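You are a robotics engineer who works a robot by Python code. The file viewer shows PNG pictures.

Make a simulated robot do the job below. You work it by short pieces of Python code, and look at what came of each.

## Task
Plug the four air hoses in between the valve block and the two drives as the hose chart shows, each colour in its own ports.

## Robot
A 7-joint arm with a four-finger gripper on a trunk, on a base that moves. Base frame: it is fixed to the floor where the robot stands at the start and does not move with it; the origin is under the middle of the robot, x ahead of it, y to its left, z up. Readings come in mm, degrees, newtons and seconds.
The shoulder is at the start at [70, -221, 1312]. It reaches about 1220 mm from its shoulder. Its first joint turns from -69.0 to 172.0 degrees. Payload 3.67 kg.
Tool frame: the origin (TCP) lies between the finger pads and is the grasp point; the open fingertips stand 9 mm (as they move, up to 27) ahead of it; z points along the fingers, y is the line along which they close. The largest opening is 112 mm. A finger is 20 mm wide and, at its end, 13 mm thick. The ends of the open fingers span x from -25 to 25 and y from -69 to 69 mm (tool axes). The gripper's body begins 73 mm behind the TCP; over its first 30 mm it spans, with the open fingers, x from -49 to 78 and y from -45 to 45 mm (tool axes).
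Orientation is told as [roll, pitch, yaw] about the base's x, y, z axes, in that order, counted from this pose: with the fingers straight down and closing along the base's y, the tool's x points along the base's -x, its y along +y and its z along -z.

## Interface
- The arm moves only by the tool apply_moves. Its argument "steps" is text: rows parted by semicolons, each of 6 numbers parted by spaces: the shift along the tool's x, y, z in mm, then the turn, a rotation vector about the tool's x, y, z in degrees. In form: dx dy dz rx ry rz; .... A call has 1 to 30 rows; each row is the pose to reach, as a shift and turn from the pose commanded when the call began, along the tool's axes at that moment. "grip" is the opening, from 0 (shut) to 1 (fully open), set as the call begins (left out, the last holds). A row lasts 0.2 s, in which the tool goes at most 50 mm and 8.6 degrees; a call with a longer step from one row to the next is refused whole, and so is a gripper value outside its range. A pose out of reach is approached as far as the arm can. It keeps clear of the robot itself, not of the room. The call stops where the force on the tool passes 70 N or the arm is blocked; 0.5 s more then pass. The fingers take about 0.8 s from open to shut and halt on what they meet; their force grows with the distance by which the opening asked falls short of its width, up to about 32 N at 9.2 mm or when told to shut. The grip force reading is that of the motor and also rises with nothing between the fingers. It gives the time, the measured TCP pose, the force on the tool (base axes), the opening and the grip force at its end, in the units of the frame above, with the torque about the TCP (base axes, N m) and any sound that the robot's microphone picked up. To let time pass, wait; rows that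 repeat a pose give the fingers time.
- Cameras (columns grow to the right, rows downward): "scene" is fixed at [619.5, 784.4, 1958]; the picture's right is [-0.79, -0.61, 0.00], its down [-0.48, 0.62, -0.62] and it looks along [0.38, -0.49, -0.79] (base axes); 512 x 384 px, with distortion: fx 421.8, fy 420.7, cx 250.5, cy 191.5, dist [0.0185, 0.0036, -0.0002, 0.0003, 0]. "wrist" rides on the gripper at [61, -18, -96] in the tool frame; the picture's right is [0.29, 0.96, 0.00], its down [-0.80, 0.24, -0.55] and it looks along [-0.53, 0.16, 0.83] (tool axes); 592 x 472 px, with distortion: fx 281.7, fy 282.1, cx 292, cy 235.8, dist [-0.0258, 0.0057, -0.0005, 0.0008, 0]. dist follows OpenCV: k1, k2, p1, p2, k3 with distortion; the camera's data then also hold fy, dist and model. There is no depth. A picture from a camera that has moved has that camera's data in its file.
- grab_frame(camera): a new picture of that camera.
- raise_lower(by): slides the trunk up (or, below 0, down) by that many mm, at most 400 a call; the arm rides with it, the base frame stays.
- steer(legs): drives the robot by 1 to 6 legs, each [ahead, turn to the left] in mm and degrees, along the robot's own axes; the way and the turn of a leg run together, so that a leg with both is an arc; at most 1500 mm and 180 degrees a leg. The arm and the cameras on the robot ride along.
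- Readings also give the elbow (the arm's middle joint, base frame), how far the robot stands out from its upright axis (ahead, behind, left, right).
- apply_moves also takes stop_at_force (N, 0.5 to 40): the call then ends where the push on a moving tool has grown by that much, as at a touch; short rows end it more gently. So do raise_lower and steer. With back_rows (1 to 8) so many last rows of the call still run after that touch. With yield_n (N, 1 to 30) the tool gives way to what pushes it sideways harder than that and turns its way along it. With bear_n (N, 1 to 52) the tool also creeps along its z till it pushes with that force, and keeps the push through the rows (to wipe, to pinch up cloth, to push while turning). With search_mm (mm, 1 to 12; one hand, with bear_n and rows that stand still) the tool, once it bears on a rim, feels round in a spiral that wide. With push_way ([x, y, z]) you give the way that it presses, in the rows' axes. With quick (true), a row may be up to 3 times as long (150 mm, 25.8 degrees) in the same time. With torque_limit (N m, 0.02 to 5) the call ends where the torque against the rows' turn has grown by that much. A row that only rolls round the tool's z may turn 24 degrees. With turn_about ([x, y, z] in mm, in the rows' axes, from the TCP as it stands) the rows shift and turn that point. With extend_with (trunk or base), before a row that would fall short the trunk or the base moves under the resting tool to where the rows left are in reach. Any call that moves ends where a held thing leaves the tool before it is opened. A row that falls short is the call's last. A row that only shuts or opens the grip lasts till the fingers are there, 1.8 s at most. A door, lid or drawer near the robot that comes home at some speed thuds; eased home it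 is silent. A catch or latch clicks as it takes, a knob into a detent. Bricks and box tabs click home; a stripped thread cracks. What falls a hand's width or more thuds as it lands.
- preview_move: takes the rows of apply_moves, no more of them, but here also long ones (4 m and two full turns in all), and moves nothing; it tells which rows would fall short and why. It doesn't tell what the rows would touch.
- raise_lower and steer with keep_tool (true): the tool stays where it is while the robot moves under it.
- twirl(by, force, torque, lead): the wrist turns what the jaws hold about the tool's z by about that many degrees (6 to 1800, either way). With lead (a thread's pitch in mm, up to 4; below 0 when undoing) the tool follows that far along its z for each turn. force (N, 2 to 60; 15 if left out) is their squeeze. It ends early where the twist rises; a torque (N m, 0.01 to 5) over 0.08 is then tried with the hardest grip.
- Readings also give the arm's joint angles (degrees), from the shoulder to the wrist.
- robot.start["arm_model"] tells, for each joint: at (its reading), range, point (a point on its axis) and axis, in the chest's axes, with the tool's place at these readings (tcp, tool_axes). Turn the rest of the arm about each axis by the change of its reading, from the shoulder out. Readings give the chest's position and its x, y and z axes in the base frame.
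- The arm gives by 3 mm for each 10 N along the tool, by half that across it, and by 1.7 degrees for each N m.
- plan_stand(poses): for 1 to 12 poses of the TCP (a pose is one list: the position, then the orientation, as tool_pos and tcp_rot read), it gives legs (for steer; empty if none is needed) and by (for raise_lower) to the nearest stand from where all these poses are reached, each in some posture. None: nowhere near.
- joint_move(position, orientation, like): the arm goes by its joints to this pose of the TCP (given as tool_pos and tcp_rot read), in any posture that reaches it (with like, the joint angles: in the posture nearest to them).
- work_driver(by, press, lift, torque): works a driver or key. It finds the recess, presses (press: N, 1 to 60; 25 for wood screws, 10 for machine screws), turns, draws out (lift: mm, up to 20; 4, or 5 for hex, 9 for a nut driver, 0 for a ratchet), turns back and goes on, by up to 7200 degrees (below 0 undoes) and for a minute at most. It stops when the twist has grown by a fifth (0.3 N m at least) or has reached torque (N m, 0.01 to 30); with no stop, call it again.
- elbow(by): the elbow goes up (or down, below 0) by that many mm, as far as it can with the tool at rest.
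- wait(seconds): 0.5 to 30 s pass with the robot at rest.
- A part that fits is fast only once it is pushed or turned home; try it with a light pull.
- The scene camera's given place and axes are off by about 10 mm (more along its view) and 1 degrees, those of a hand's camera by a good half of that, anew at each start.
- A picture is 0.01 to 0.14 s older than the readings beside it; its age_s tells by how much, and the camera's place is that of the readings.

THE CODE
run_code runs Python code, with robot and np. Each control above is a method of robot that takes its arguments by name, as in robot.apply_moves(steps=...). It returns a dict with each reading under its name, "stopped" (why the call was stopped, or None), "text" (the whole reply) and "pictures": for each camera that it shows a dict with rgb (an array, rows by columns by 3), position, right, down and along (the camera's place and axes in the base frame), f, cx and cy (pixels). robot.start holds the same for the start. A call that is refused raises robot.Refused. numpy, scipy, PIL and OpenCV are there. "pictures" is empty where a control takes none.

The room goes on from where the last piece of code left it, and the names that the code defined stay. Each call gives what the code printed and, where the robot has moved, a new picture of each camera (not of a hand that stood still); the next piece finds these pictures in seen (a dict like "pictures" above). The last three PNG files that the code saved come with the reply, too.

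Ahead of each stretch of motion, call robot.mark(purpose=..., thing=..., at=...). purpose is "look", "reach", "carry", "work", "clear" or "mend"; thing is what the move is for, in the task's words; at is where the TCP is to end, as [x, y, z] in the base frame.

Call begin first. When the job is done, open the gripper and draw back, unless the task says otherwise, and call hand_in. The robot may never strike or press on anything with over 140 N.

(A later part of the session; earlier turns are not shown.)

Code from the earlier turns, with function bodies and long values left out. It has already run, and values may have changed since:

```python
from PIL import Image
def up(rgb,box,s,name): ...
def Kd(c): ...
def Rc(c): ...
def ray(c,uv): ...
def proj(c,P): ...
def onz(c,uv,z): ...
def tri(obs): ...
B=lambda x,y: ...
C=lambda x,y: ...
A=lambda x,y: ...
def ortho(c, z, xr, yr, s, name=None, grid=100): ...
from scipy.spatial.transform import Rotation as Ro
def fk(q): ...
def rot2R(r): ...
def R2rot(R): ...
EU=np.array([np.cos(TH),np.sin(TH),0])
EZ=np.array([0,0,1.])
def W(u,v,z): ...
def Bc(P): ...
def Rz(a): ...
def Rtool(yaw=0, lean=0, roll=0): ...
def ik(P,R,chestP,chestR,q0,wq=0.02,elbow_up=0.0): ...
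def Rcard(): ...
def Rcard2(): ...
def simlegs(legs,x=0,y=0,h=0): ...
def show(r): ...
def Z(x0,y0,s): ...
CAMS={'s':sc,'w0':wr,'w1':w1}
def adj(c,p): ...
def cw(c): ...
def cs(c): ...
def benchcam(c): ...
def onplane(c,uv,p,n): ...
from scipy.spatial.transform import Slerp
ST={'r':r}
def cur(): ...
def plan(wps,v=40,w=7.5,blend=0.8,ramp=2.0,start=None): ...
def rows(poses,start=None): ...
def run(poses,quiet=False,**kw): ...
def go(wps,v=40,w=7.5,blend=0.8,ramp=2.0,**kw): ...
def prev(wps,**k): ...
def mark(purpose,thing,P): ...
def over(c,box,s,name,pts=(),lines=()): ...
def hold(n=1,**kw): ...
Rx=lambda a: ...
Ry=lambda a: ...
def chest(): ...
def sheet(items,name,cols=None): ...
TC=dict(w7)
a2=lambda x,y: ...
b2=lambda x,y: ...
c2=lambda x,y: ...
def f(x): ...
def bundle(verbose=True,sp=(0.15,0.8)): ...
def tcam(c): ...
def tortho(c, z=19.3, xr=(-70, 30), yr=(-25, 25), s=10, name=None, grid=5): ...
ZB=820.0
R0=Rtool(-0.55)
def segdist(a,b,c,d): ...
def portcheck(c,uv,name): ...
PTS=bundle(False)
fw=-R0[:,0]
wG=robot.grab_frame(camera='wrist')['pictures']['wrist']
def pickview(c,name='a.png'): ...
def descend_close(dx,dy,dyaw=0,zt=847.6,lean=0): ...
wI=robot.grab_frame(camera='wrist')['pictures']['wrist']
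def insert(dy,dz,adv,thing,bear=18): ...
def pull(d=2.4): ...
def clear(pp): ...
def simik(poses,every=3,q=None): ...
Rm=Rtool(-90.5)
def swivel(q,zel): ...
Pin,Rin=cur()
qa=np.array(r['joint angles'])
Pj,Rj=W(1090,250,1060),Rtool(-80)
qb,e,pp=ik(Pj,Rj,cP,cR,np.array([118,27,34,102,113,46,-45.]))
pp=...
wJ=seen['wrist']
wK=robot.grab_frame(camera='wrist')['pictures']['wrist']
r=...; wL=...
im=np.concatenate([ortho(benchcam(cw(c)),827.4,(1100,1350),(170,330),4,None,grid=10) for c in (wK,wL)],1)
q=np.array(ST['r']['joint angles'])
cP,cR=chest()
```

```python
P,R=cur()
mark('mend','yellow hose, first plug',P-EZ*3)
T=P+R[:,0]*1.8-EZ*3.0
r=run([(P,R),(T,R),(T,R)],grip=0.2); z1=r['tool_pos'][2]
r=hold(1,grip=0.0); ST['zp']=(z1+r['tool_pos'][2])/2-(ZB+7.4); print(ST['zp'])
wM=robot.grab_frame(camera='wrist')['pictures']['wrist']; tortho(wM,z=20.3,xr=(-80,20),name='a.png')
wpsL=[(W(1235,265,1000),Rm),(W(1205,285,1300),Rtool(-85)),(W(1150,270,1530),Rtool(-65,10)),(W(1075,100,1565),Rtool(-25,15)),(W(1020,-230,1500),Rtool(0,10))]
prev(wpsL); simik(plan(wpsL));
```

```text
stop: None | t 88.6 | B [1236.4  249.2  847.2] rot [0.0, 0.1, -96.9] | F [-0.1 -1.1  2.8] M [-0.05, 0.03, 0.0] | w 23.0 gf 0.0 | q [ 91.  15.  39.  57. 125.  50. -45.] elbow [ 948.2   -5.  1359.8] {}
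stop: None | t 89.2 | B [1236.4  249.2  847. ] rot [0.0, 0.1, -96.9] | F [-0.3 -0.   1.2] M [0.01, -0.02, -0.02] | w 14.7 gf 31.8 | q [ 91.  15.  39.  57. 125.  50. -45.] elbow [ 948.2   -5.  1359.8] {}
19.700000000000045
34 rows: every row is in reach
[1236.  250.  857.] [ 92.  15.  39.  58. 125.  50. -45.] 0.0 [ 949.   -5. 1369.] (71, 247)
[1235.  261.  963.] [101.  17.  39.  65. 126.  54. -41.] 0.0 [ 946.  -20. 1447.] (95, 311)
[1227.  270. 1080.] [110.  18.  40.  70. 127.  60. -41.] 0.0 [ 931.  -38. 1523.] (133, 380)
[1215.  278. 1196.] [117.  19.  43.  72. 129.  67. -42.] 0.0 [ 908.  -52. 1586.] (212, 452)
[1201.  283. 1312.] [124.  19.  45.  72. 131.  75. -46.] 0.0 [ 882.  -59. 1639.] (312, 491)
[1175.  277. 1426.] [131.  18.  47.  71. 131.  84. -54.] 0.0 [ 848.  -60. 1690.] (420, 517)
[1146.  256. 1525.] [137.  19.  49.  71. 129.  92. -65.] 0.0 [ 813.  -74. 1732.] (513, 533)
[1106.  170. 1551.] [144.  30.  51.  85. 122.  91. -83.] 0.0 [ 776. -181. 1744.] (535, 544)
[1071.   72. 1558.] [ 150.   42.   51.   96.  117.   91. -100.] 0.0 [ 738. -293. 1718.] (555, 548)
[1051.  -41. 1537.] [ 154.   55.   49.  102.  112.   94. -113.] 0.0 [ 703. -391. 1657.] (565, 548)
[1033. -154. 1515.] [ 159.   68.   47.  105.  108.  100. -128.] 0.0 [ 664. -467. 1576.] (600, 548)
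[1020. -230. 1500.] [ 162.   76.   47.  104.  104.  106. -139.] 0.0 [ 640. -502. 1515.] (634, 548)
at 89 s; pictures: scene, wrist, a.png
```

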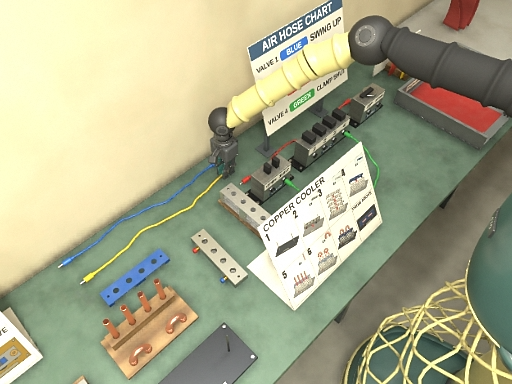

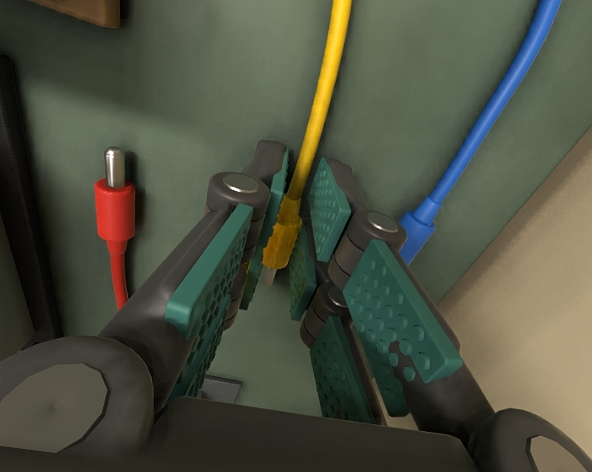

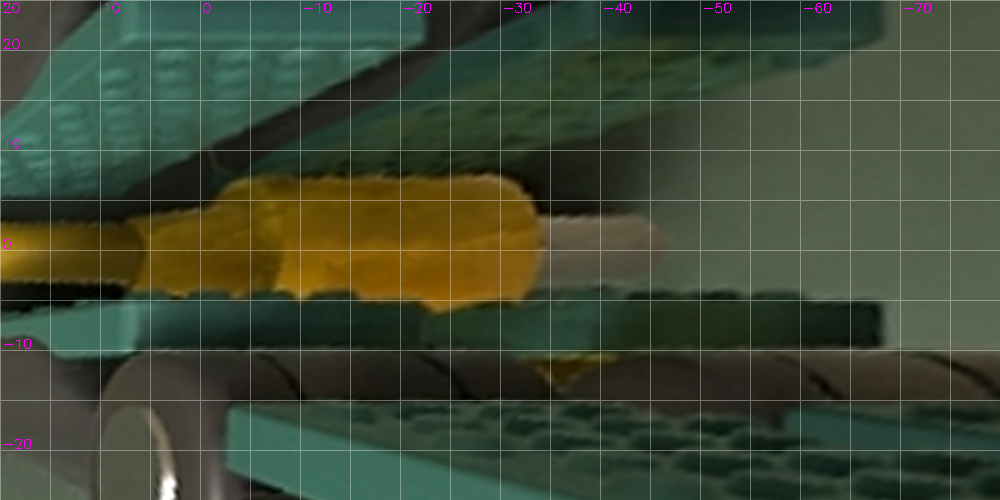

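```python
ST['zp']=19.4
mark('carry','yellow hose, first plug to CLAMP OPEN',W(1014,218,890))
r=go([(W(1236,262,1000),Rm),(W(1228,275,1330),Rm),(W(1190,270,1470),Rtool(-85,3)),(W(1110,230,1550),Rtool(-60,10))],v=42,blend=1.5,ramp=5)
```

```text
stop: None | t 94.5 | B [1107.1  231.7 1547.2] rot [-0.1, -10.2, -67.6] | F [-0.2  0.1 -0.7] M [-0.02, -0.02, -0.03] | w 14.7 gf 31.4 | q [141.  22.  50.  78. 129.  93. -65.] elbow [ 792.  -113.7 1750.3] {}
at 95 s; pictures: scene, wrist
```

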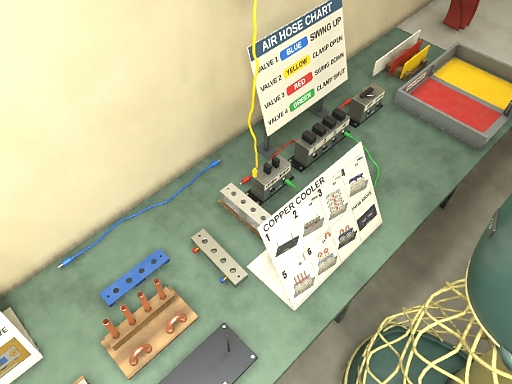

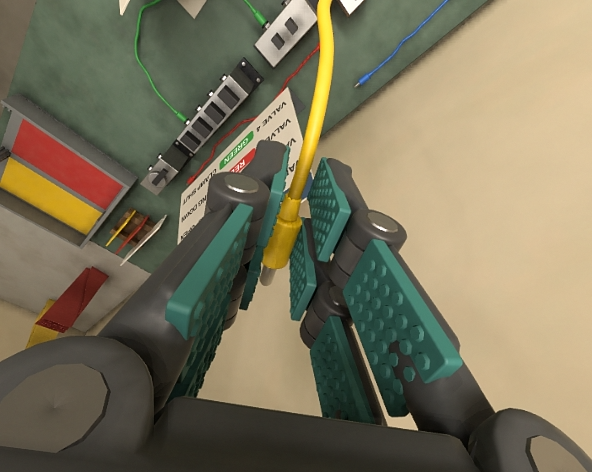

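```python
wps=[(W(1090,50,1545),Rtool(-25,10)),(W(1035,-310,1470),Rtool(0,5)),(W(1020,-325,1370),R0),(W(995,-165,1110),R0),(W(990,-30,950),R0)]
pl=plan(wps,v=46,blend=1.2,ramp=3.5); print(len(pl)); prev(wps,v=46,blend=1.2,ramp=3.5)
assert len(pl)<=30
r=run(pl)
```

```text
30
30 rows: every row is in reach
stop: None | t 103.4 | B [989.3 -29.5 953.5] rot [0.3, -0.1, -8.2] | F [-0.1  0.1  0. ] M [0.0, 0.0, 0.02] | w 14.7 gf 32.0 | q [ 112.   58.   36.  116.   85.   53. -110.] elbow [ 819.2 -377.5 1460.2] {}
at 103 s; pictures: scene, wrist
```

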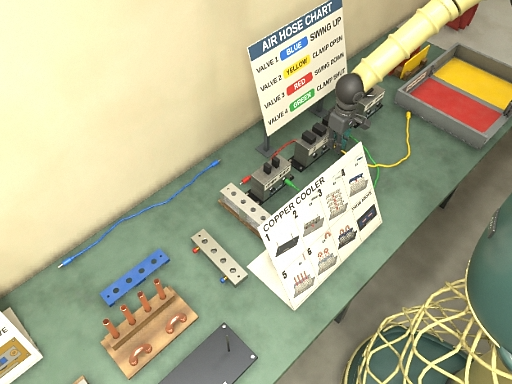

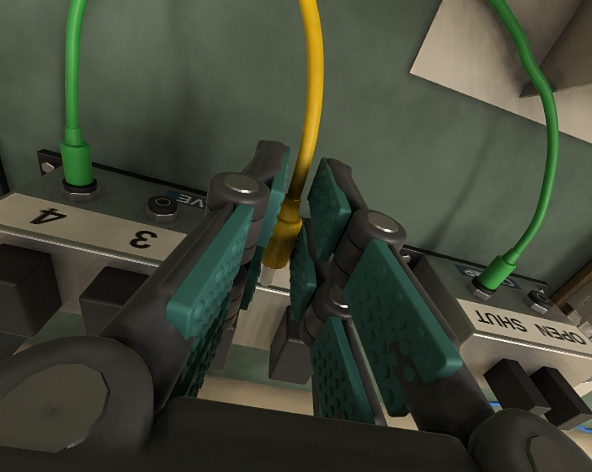

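```python
V=Bc(PTS['OPEN'])
r=go([(W(989,175,938),R0),(W(990,V[1]-3,915),R0),(W(991,V[1],889.6),R0)],v=30,blend=0.5)
wN=robot.grab_frame(camera='wrist')['pictures']['wrist']; CAMS['wN']=wN
tortho(wN,z=20.3,xr=(-80,20),name='a.png');
```

```text
stop: None | t 106.1 | B [995.6 215.7 886.1] rot [0.1, -0.2, -8.1] | F [ 0.1 -0.5 -0.1] M [-0.02, 0.01, 0.01] | w 14.7 gf 31.7 | q [ 98.  31.  46. 103.  88.  50. -92.] elbow [ 938.1 -140.8 1420.3] {}
at 106 s; pictures: scene, wrist, a.png
```

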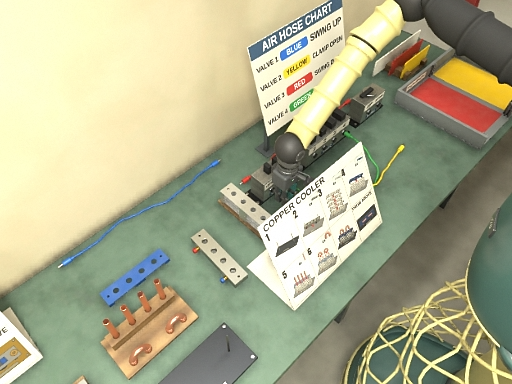

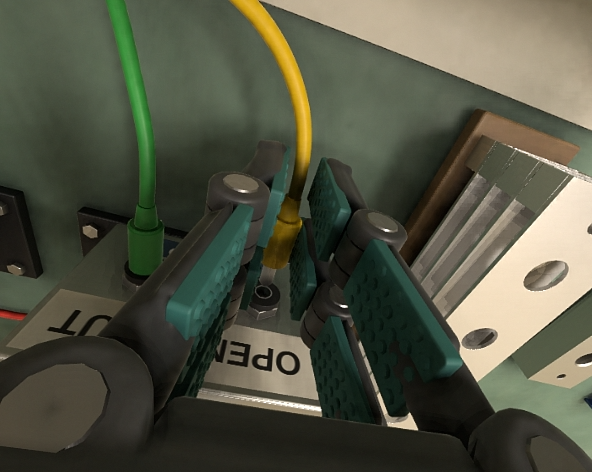

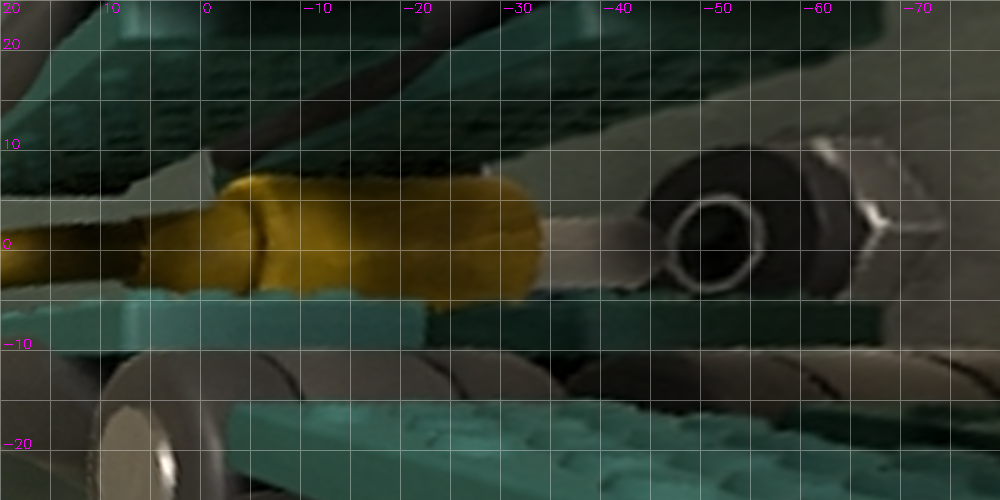

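```python
def tcp_from_cam(c):
    R=Rc(c).T@Rc(TC); return np.array(c['position'])-R@TC['position'],R
print(Bc(tcp_from_cam(wN)[0]),Bc(cur()[0]))
def ringfix(c,xy,name,zp,du=-2.2):
    P,R=cur(); Pc,_=tcp_from_cam(c); P=(P+Pc)/2
    t=tcam(c); o=t['position']; v=np.array([xy[0],xy[1],20.3])-o
    xp=(R.T@(PTS[name]+EU*du-P))[0]
    Y=o+v*(xp-o[0])/v[0]; print('port in tool',Y,'world',Bc(P+R@Y),'model',Bc(PTS[name]),'dz',Y[2]-zp)
    return Y
Y=ringfix(wN,(-51.7,0.6),'OPEN',19.4)
if abs(Y[2]-15.5)<1.5:
    r=insert(Y[1]+0.2,Y[2]-19.4,0.8,'yellow hose, first plug into CLAMP OPEN')
    if r.get('heard')=='snap': pull(3.6)
```

```text
[994.8 216.9 887.2] [995.6 215.7 886.1]
port in tool [-47.1  -0.1  15.7] world [1042.4  215.9  871.1] model [1044.6  217.   869.2] dz -3.7051954019723823
stop: stopped in row 4: it sank and bears again, or is held from two sides; the commanded pose is now the measured one | t 111.5 | B [1012.5  216.8  891.7] rot [-0.4, 3.5, -8.0] | F [-3.3  1.6 -1.3] M [0.03, 0.01, 0.11] | w 14.7 gf 31.4 | q [  97.   31.   48.   99.   95.   52. -100.] elbow [ 938.5 -144.9 1415.8] {}
since touch [11.4, -1.5, 1.7] moved in tool [-16.5   0.3  -0.8]
at 111 s; pictures: scene, wrist, a.png
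```

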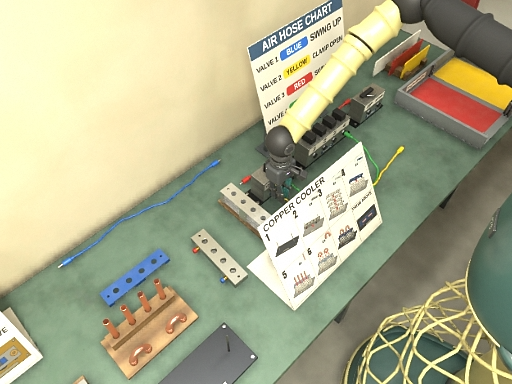

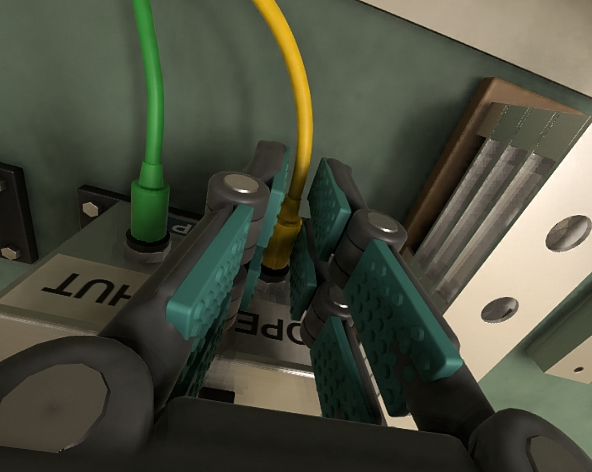

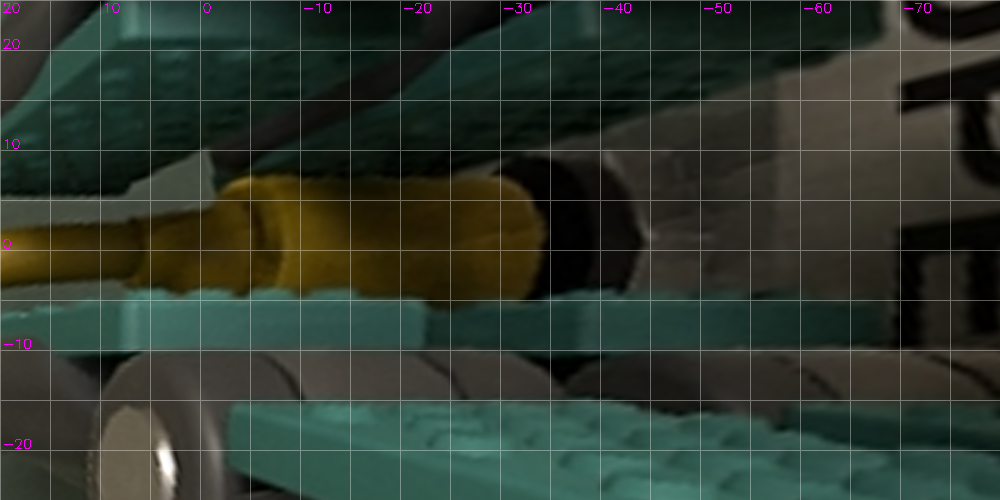

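```python
def presshome(dist=11,limit=22,level=0.7):
    P,R=cur(); fw=-R0[:,0]; m=np.array([-30,0,ST['zp']]); M=P+R@m
    sl=Slerp([0,1],Ro.from_matrix([R,R0])); poses=[]
    for i,d in enumerate(np.arange(1,dist+0.1,1.0)):
        Ri=sl(level*min(1,(i+1)/3)).as_matrix(); poses.append((M+fw*d-Ri@m,Ri))
    r=run(poses,stop_at_force=limit); P2,R2=cur(); print('plug went',Bc(P2+R2@m-M))
    c=robot.grab_frame(camera='wrist')['pictures']['wrist']; tortho(c,z=20.3,xr=(-80,20),name='a.png'); return r
mark('work','yellow hose, first plug into CLAMP OPEN',cur()[0]+fw*2)
r=presshome()
```

```text
stop: None | t 113.9 | B [1015.3  216.2  890. ] rot [-0.6, 2.0, -8.1] | F [-24.6  -0.1   0.2] M [0.06, 0.36, 0.0] | w 14.7 gf 31.3 | q [ 98.  31.  47.  99.  94.  51. -99.] elbow [ 942.1 -141.9 1414. ] {'heard': 'snap'}
plug went [ 3.4 -0.8 -0.9]
at 114 s; pictures: scene, wrist, a.png
```

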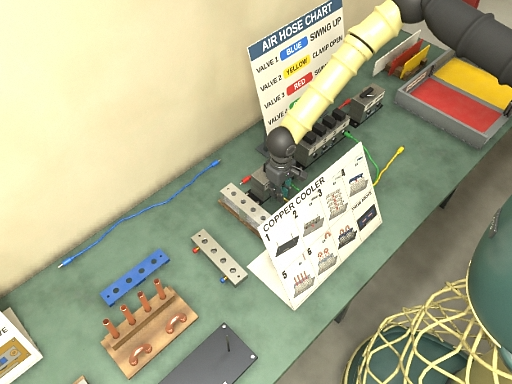

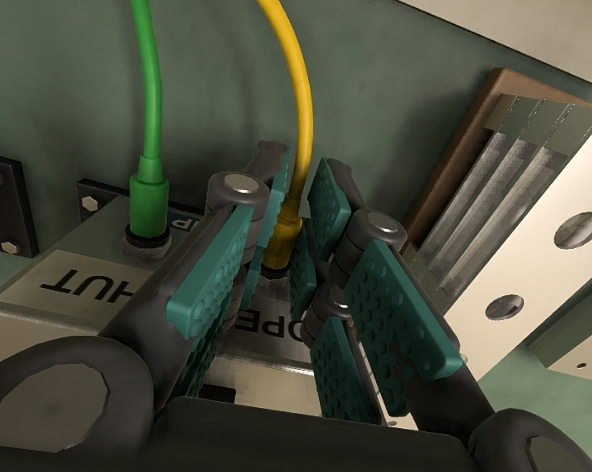

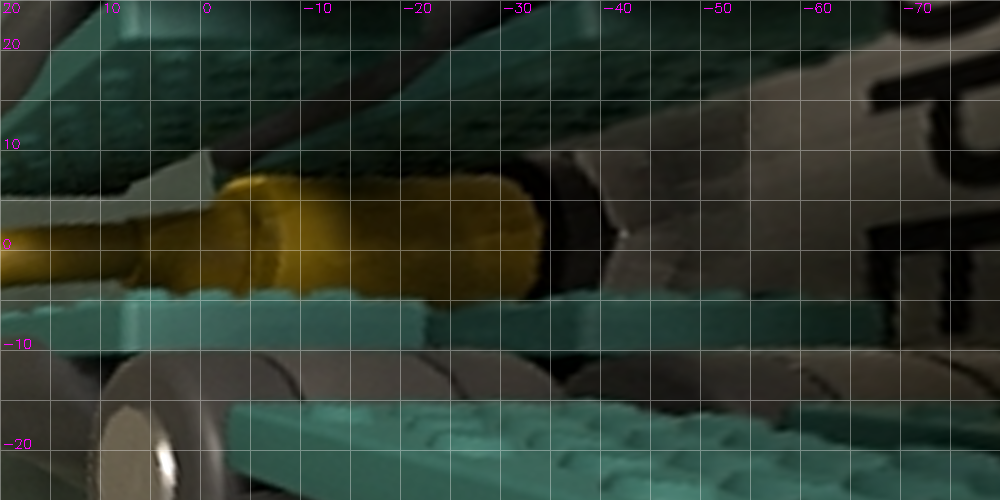

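```python
def pull(target=5.5,k=3.0):
    f=Bc(ST['r']['ft_force'])[0]; d=(target-f)/k
    Pin,Rin=cur(); fw=-R0[:,0]; n=max(3,int(d/2.5)+1)
    r=run([(Pin-fw*x,Rin) for x in list(np.linspace(0,d,n+1)[1:])+[d,d]]); print('back',round(d,1),'pull',Bc(r.get('mean force')),'moved',(cur()[0]-Pin)@fw)
    c=robot.grab_frame(camera='wrist')['pictures']['wrist']; tortho(c,z=20.3,xr=(-80,20),name='b.png')
pull()
sO=robot.grab_frame(camera='scene')['pictures']['scene']
ortho(benchcam(cs(sO)),826,(700,1100),(-480,50),2.5,'c.png',grid=50);
```

```text
stop: None | t 115.4 | B [1015.2  216.5  888.5] rot [-0.3, 1.2, -8.2] | F [ 2.5  1.  -1. ] M [0.0, -0.01, 0.03] | w 14.7 gf 31.8 | q [ 98.  31.  47. 100.  92.  51. -97.] elbow [ 939.  -142.4 1419.2] {}
back 10.0 pull [ 2.   1.  -0.3] moved -0.04304778659735338
at 115 s; pictures: scene, wrist, b.png, c.png
```

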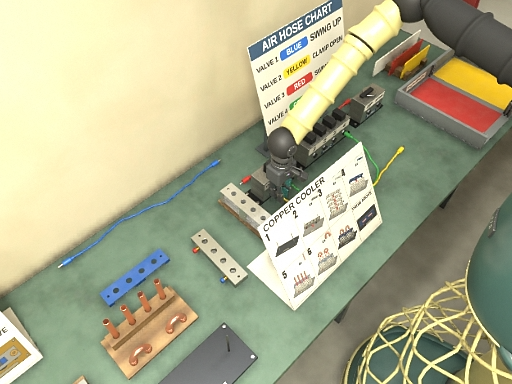

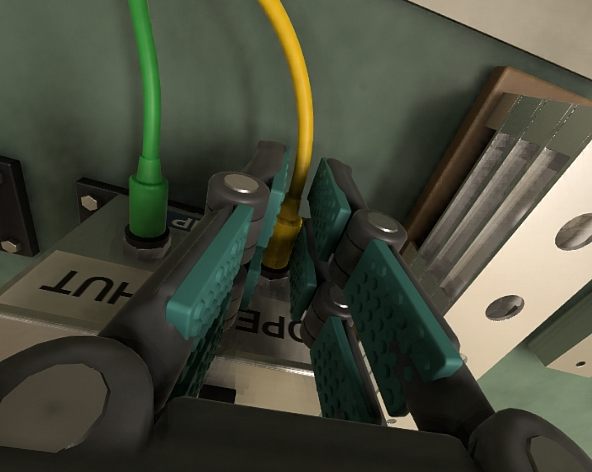

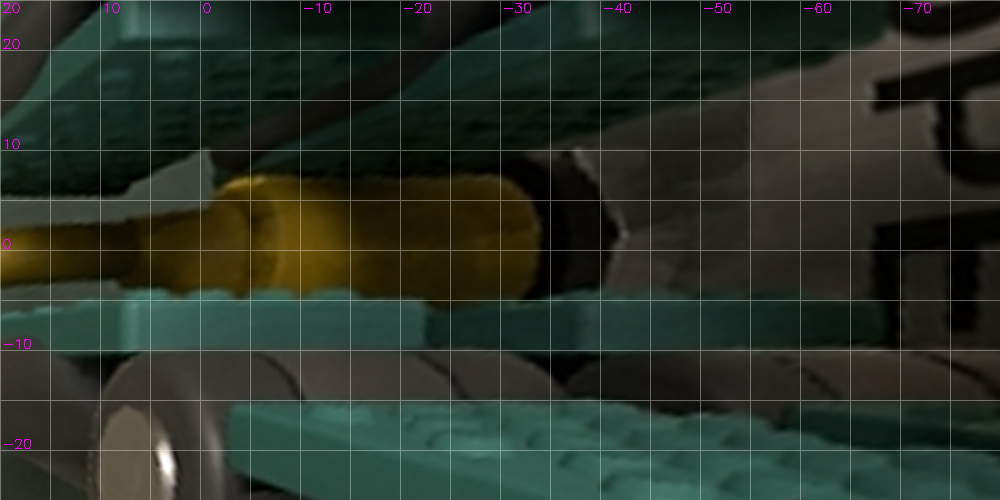

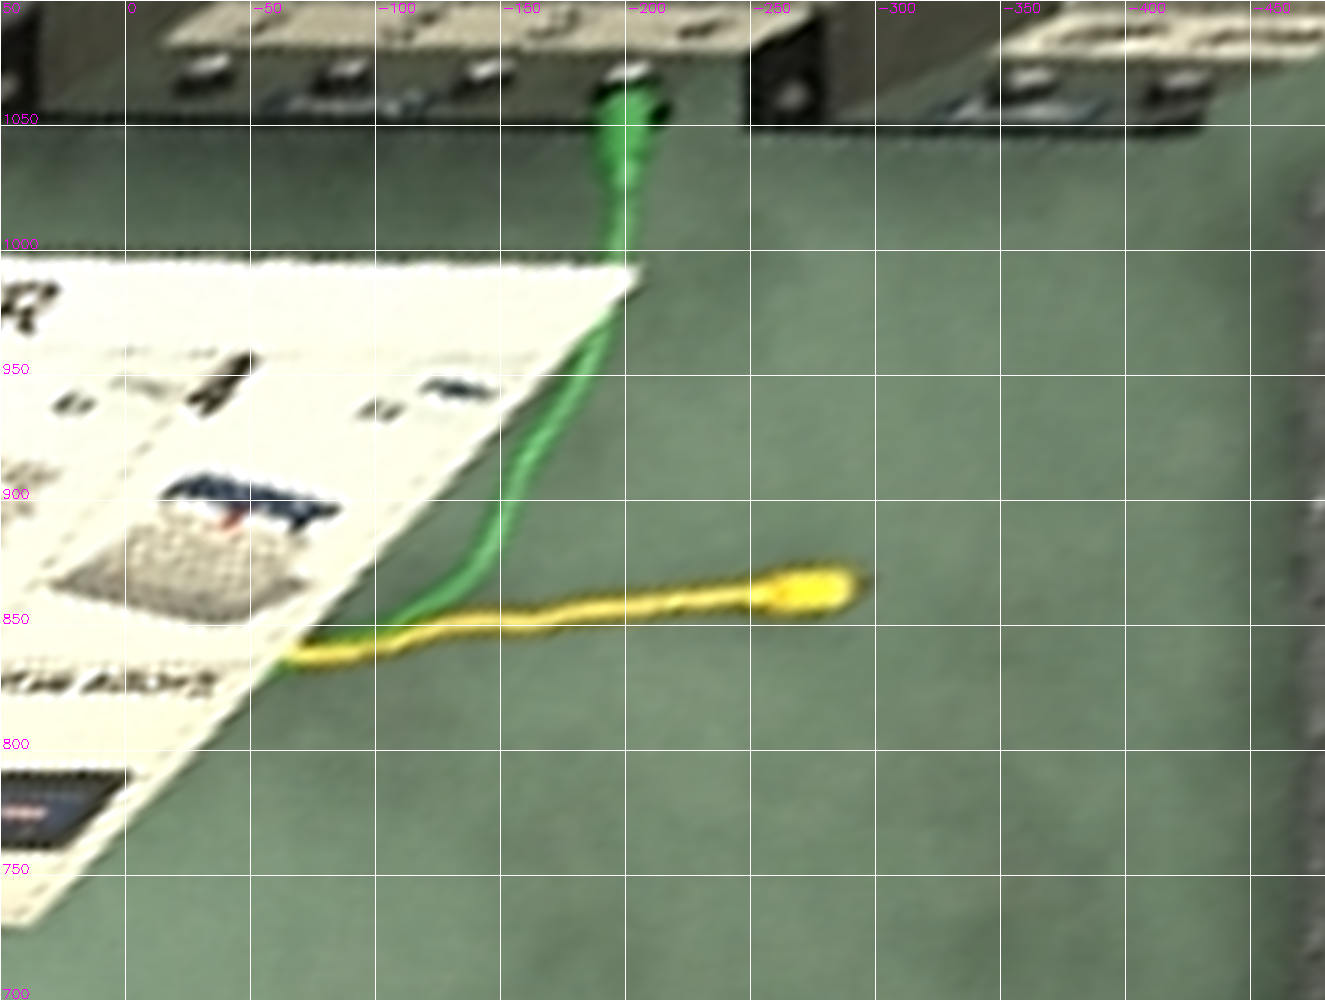

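```python
print('check',Bc(tcp_from_cam(wL)[0]),Bc(tcp_from_cam(wG)[0]),Bc(tcp_from_cam(wI)[0]))
def look(key=None):
    c=robot.grab_frame(camera='wrist')['pictures']['wrist']
    Pc,Rr=tcp_from_cam(c); P=np.array(ST['r']['tool_pos'],float)
    print('reading',Bc(P),'camera',Bc(Pc))
    if key: CAMS[key]=c
    return c
Pb=cur()[0]
pull(6.5,2.5)
f=Bc(ST['r']['mean force'])[0]
if f>4 and abs((cur()[0]-Pb)@fw)<1.2:
    Pin,Rin=cur()
    mark('clear','yellow hose, first plug',Pin+EZ*45)
    r=run([(Pin+fw*2.0,Rin)]*2,grip=0.3,quiet=True)
    Rp=Rtool(-86)
    mark('reach','yellow hose, second plug',W(862,-256,848))
    r=go([(W(1010,217,940),R0),(W(1000,10,950),R0),(W(885,-230,935),Rp),(W(862,-256,880),Rp)],v=38,blend=0.5,ramp=3)
    wP=look('wP'); pickview(wP)
```

```text
check [1236.2  252.5  881.9] [ 941.4 -303.8  880.7] [ 989.  -159.   890.1]
stop: None | t 116.5 | B [1015.1  216.5  888.3] rot [-0.3, 1.1, -8.1] | F [ 6.9 -0.1 -0.4] M [0.0, -0.1, 0.04] | w 14.7 gf 31.7 | q [ 98.  31.  46. 100.  92.  50. -97.] elbow [ 939.  -142.4 1419.2] {}
back 1.6 pull [ 6.4  0.2 -0.3] moved -0.09896513868187701
stop: None | t 122.2 | B [ 858.2 -254.2  882.4] rot [-0.5, 0.1, -93.6] | F [0.3 1.4 0.3] M [-0.01, 0.0, 0.0] | w 33.2 gf 0.0 | q [116.  97.  30. 122.  68.  64. -46.] elbow [ 553.2 -549.1 1326.3] {}
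reading [ 858.2 -254.2  882.4] camera [ 859.2 -253.6  881.6]
plug z in tool 55.0
at 122 s; pictures: scene, wrist, b.png, a.png
```

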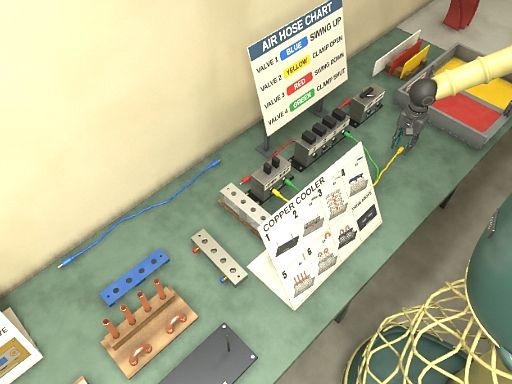

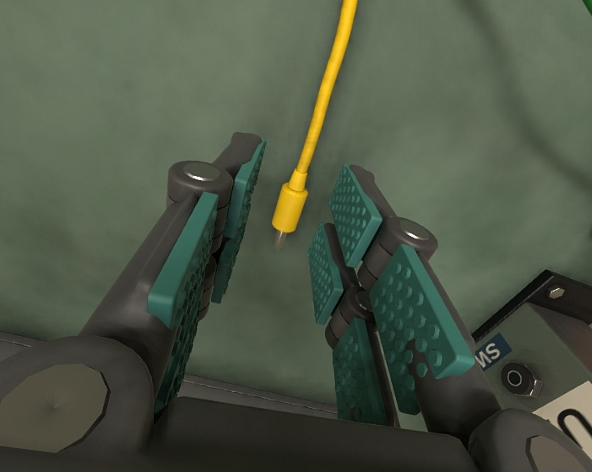

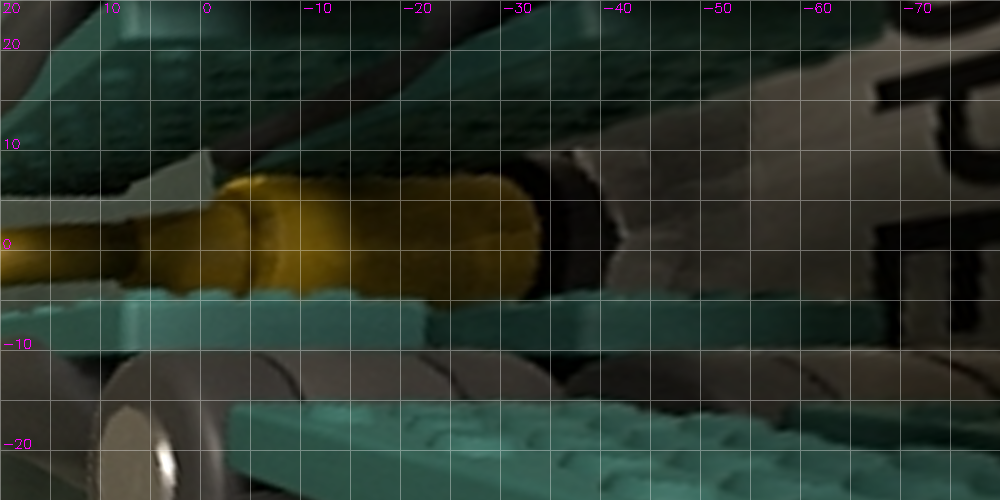

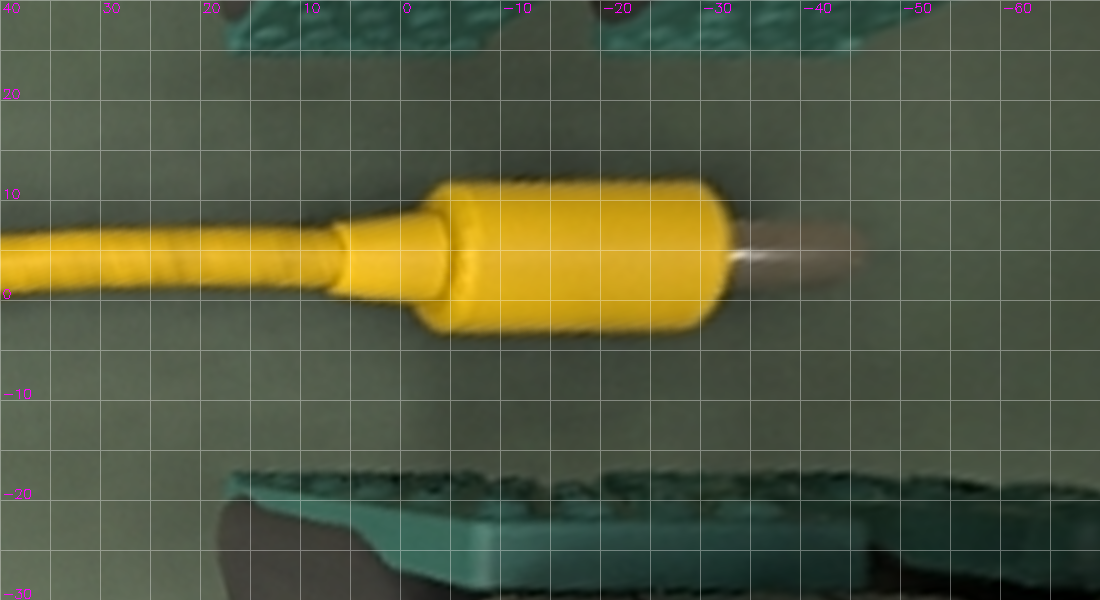

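```python
def descend_close(dx,dy,dyaw=0,zt=847.4):
    P,R=cur()
    R2=Rz(dyaw)@R
    G=P+R[:,0]*dx+R[:,1]*dy; G[2]=zt
    M=G.copy(); M[2]=zt+14
    r=go([(M,R2),(G,R2)],v=11,blend=0.4,ramp=1.5); z1=r['tool_pos'][2]
    if z1>zt+1.3:
        P,R=cur(); T=P.copy(); T[2]=zt+0.3; r=run([(T,R)]); z1=r['tool_pos'][2]
    r=hold(1,grip=0.0); z2=r['tool_pos'][2]
    ST['zp']=max(19.2,(z1+z2)/2-(ZB+7.4)); print('plug z in tool',ST['zp'])
    c=robot.grab_frame(camera='wrist')['pictures']['wrist']; tortho(c,z=20.3,xr=(-80,20),name='b.png'); return c
wQ=descend_close(-0.8,4.3,0.3)
if 13.5<ST['r']['width']<16:
    P,R=cur(); V=Bc(PTS['V2'])
    mark('carry','yellow hose, second plug to VALVE 2',W(1012,V[1],890))
    r=go([(P+W(3,5,55),R),(W(940,-130,935),Rtool(-30)),(W(982,V[1],920),R0),(W(987,V[1],870+ST['zp']),R0)],v=30,blend=0.6,ramp=2.5)
    wR=look('wR'); tortho(wR,z=20.3,xr=(-80,20),name='a.png')
```

```text
stop: None | t 123.5 | B [ 863.2 -255.6  847.5] rot [-0.5, 0.0, -93.6] | F [-1.2  0.1  1.2] M [-0.04, 0.01, -0.04] | w 33.2 gf 0.0 | q [115.  92.  25. 119.  68.  56. -43.] elbow [ 594.9 -538.1 1346.9] {}
stop: None | t 124.0 | B [ 864.4 -255.8  847.4] rot [-0.5, 0.0, -93.6] | F [ 0.3 -0.2  1.5] M [-0.01, 0.0, 0.01] | w 14.9 gf 32.1 | q [115.  91.  25. 119.  68.  56. -43.] elbow [ 595.6 -541.5 1350.2] {}
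plug z in tool 20.050000000000068
stop: None | t 127.9 | B [988.2 -50.4 889.8] rot [0.2, -0.7, -8.5] | F [ 0.4  0.3 -0.8] M [-0.02, 0.03, 0.02] | w 14.9 gf 31.3 | q [ 107.   57.   32.  112.   81.   47. -108.] elbow [ 835.3 -366.2 1442.5] {}
reading [988.2 -50.4 889.8] camera [986.5 -50.6 890.3]
at 128 s; pictures: scene, wrist, b.png, a.png
```

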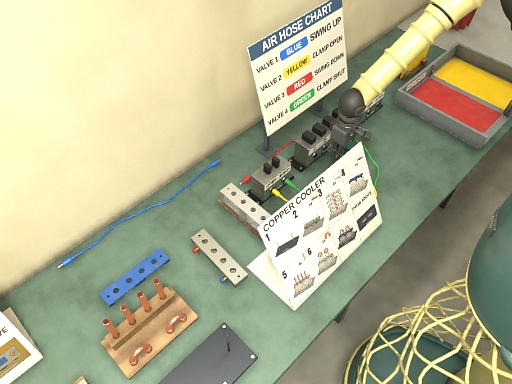

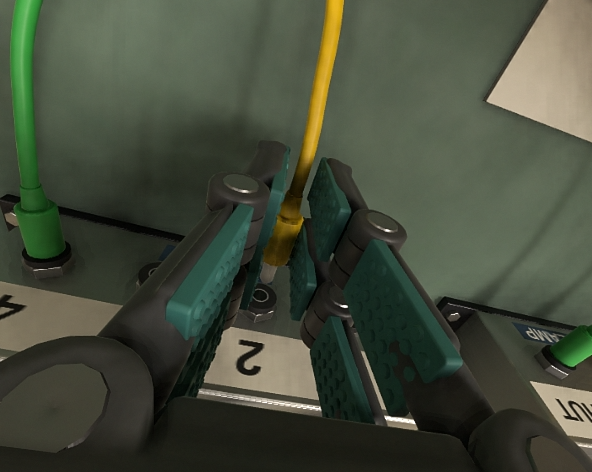

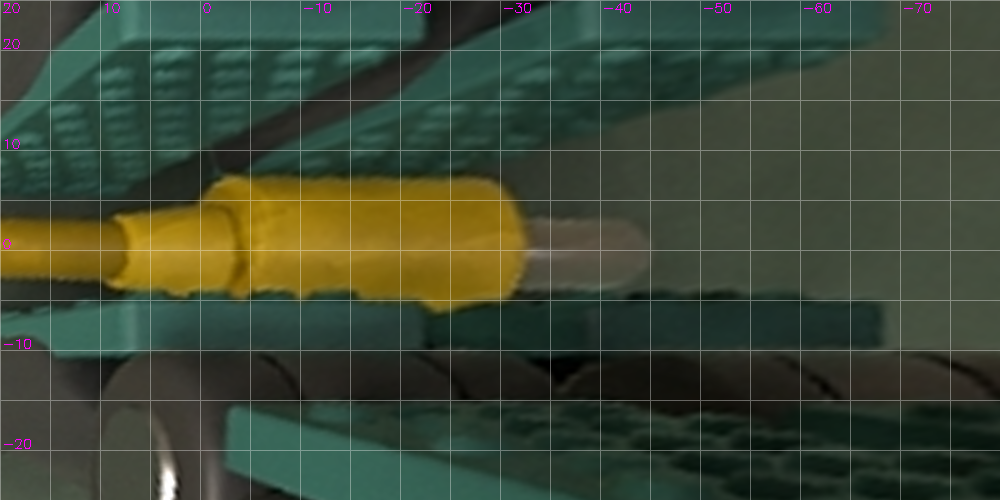

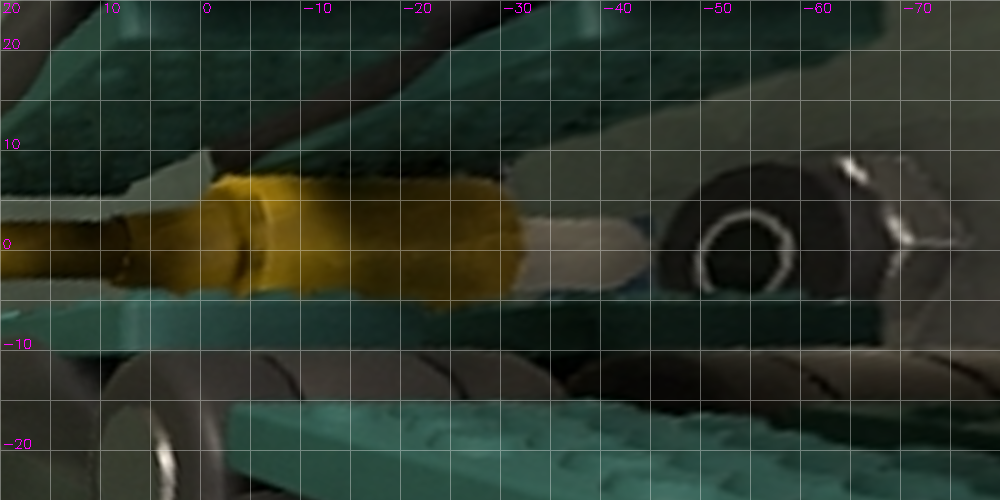

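```python
ST['zp']=19.6
def plug_in(Y,tipx,thing,py=-0.3):
    # Y: port mouth in the tool frame; tipx: the tip's x in the tool frame
    P,R=cur(); fw=-R0[:,0]; m=np.array([tipx,py,ST['zp']]); M=P+R@Y
    gap=(M-(P+R@m))@fw
    mark('work',thing,M+fw*15-R0@m)
    ds=[-gap*0.66,-gap*0.33-0.5]+list(np.arange(-1,6.1,1.4))
    r=run([(M+fw*d-R0@m,R0) for d in ds],stop_at_force=8)
    P2,R2=cur(); depth=(P2+R2@m-M)@fw; print('gap',round(gap,1),'depth',round(depth,1))
    if r['stopped'] or depth<3:
        c=look(); tortho(c,z=20.3,xr=(-80,20),name='a.png'); return r,False
    r=run([(P2+fw*d,R2) for d in np.arange(1.5,(15-depth)+9,1.5)],stop_at_force=24)
    P2,R2=cur(); print('depth',round((P2+R2@m-M)@fw,1))
    c=look(); tortho(c,z=20.3,xr=(-80,20),name='a.png'); return r,r.get('heard')=='snap'
Y=ringfix(wR,(-54.5,-0.6),'V2',ST['zp'])
r,ok=plug_in(Y,-42.5,'yellow hose, second plug into VALVE 2')
if ok: pull(6.5,2.7)
```

```text
port in tool [-53.9  -0.7  19.8] world [1041.5  -51.8  871. ] model [1043.7  -52.   868.7] dz 0.15383588229075684
stop: None | t 130.0 | B [1002.7  -50.7  890.9] rot [0.2, 0.7, -7.8] | F [-3.5  1.8 -2. ] M [0.04, 0.09, 0.05] | w 14.9 gf 31.9 | q [ 107.   56.   33.  110.   85.   47. -113.] elbow [ 840.  -363.2 1445. ] {}
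gap 11.4 depth 2.7
reading [1002.7  -50.7  890.9] camera [1003.5  -50.9  890.5]
at 130 s; pictures: scene, wrist, a.png
```

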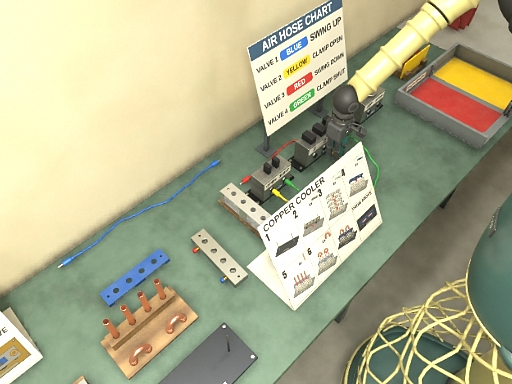

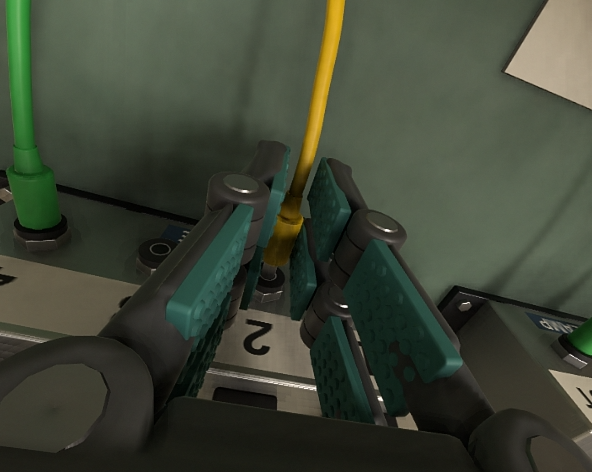

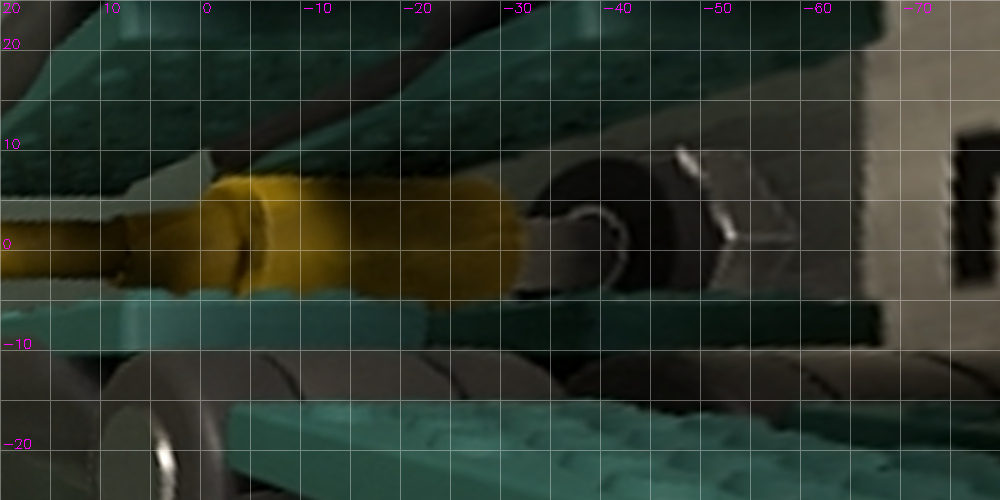

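```python
def press_rest(rest):
    P2,R2=cur(); fw=-R0[:,0]
    r=run([(P2+fw*d,R2) for d in np.arange(1.5,rest+8,1.5)],stop_at_force=24)
    print('went',round((cur()[0]-P2)@fw,1))
    c=look(); tortho(c,z=20.3,xr=(-80,20),name='a.png'); return r
r=press_rest(11)
if r.get('heard')=='snap': pull(6.5,2.7)
```

```text
stop: None | t 132.7 | B [1014.6  -51.6  890.7] rot [0.0, 1.1, -7.7] | F [-21.3   2.7  -1.9] M [0.1, 0.32, 0.05] | w 14.9 gf 32.0 | q [ 107.   56.   34.  108.   88.   48. -115.] elbow [ 842.8 -356.1 1439.9] {'heard': 'snap'}
went 11.8
reading [1014.6  -51.6  890.7] camera [1015.1  -51.1  889.7]
stop: None | t 134.2 | B [1013.6  -51.3  889.9] rot [-0.1, 0.3, -7.9] | F [ 4.2 -1.2 -1.8] M [0.0, -0.01, 0.0] | w 14.9 gf 31.5 | q [ 107.   56.   34.  109.   86.   47. -113.] elbow [ 841.4 -356.2 1441.5] {}
back 10.3 pull [ 4.  -0.7 -1.9] moved -0.9624325591332703
at 134 s; pictures: scene, wrist, a.png, b.png
```

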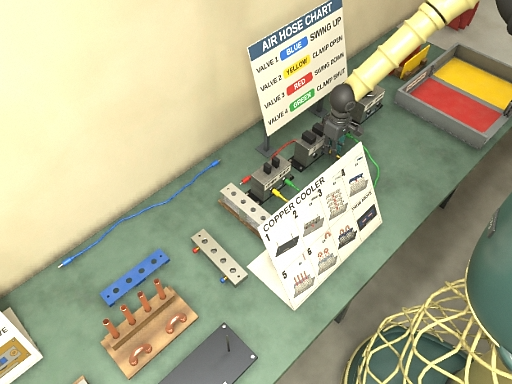

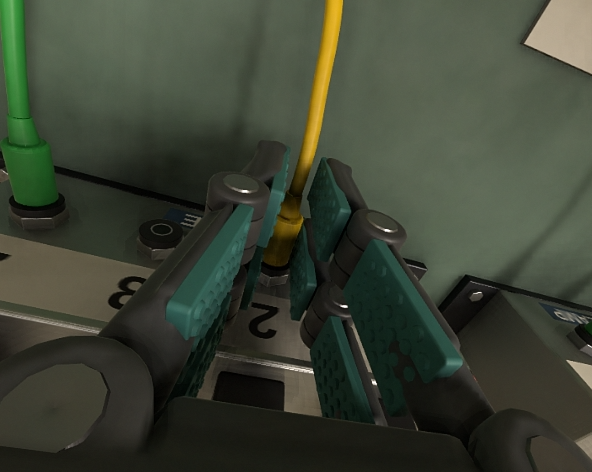

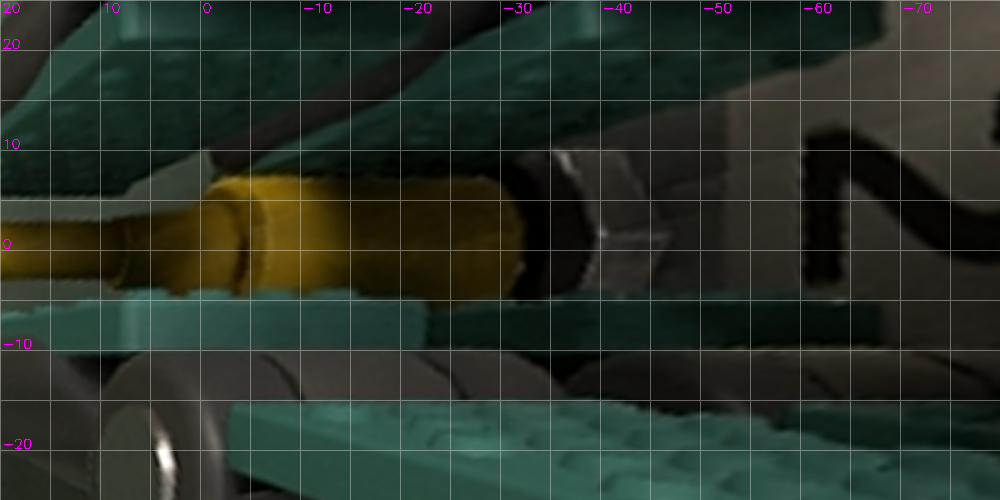

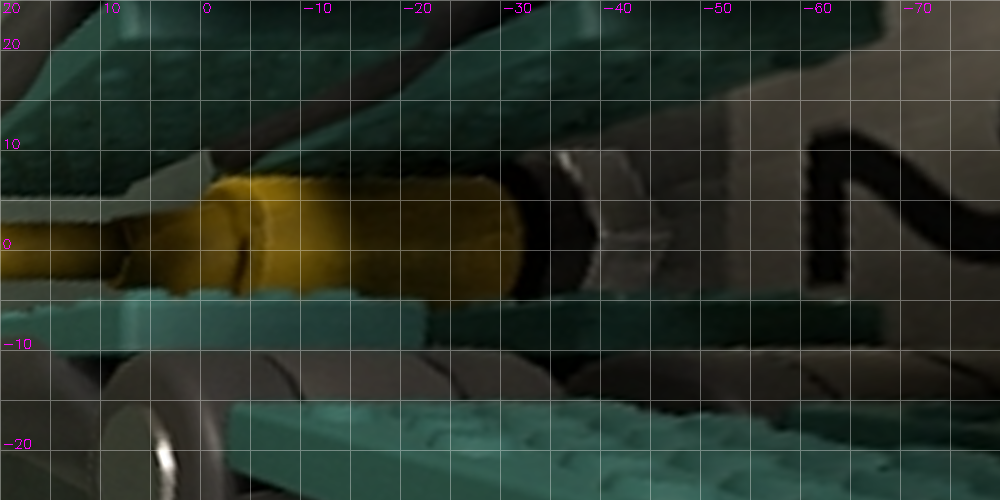

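```python
sheet([(wM,(400,80,592,340),4),(wL,(400,0,592,280),4)],'a.png')
im=np.concatenate([ortho(benchcam(cw(c)),820,(1280,1370),(220,360),5,None,grid=10) for c in (wK,wM)],1); Image.fromarray(im).save('b.png')
Rb=Rtool(-91.5,0,0)
cP,cR=chest(); q=np.array([91,15,39,58,125,50,-45.])
for roll in (0,2,-2):
    Rb=Rtool(-91.5,0,roll); q2,e,pp=ik(W(1282,267,847.5),Rb,cP,cR,q); print(roll,q2.round(),round(e,1),Bc(pp[3]),Bc(pp[5]),clear(pp))
```

```text
0 [ 86.  10.  42.  42. 128.  57. -50.] 0.0 [ 939.3   34.9 1314.8] [1281.9  267.1 1069.1] (72, 221)
2 [ 85.  10.  43.  39. 129.  59. -53.] 0.0 [ 937.2   39.9 1305.4] [1289.6  266.9 1068.9] (71, 214)
-2 [ 87.  11.  41.  44. 127.  54. -48.] 0.0 [ 940.9   31.2 1323.6] [1274.2  267.3 1068.9] (74, 226)
at 134 s; pictures: a.png, b.png
```

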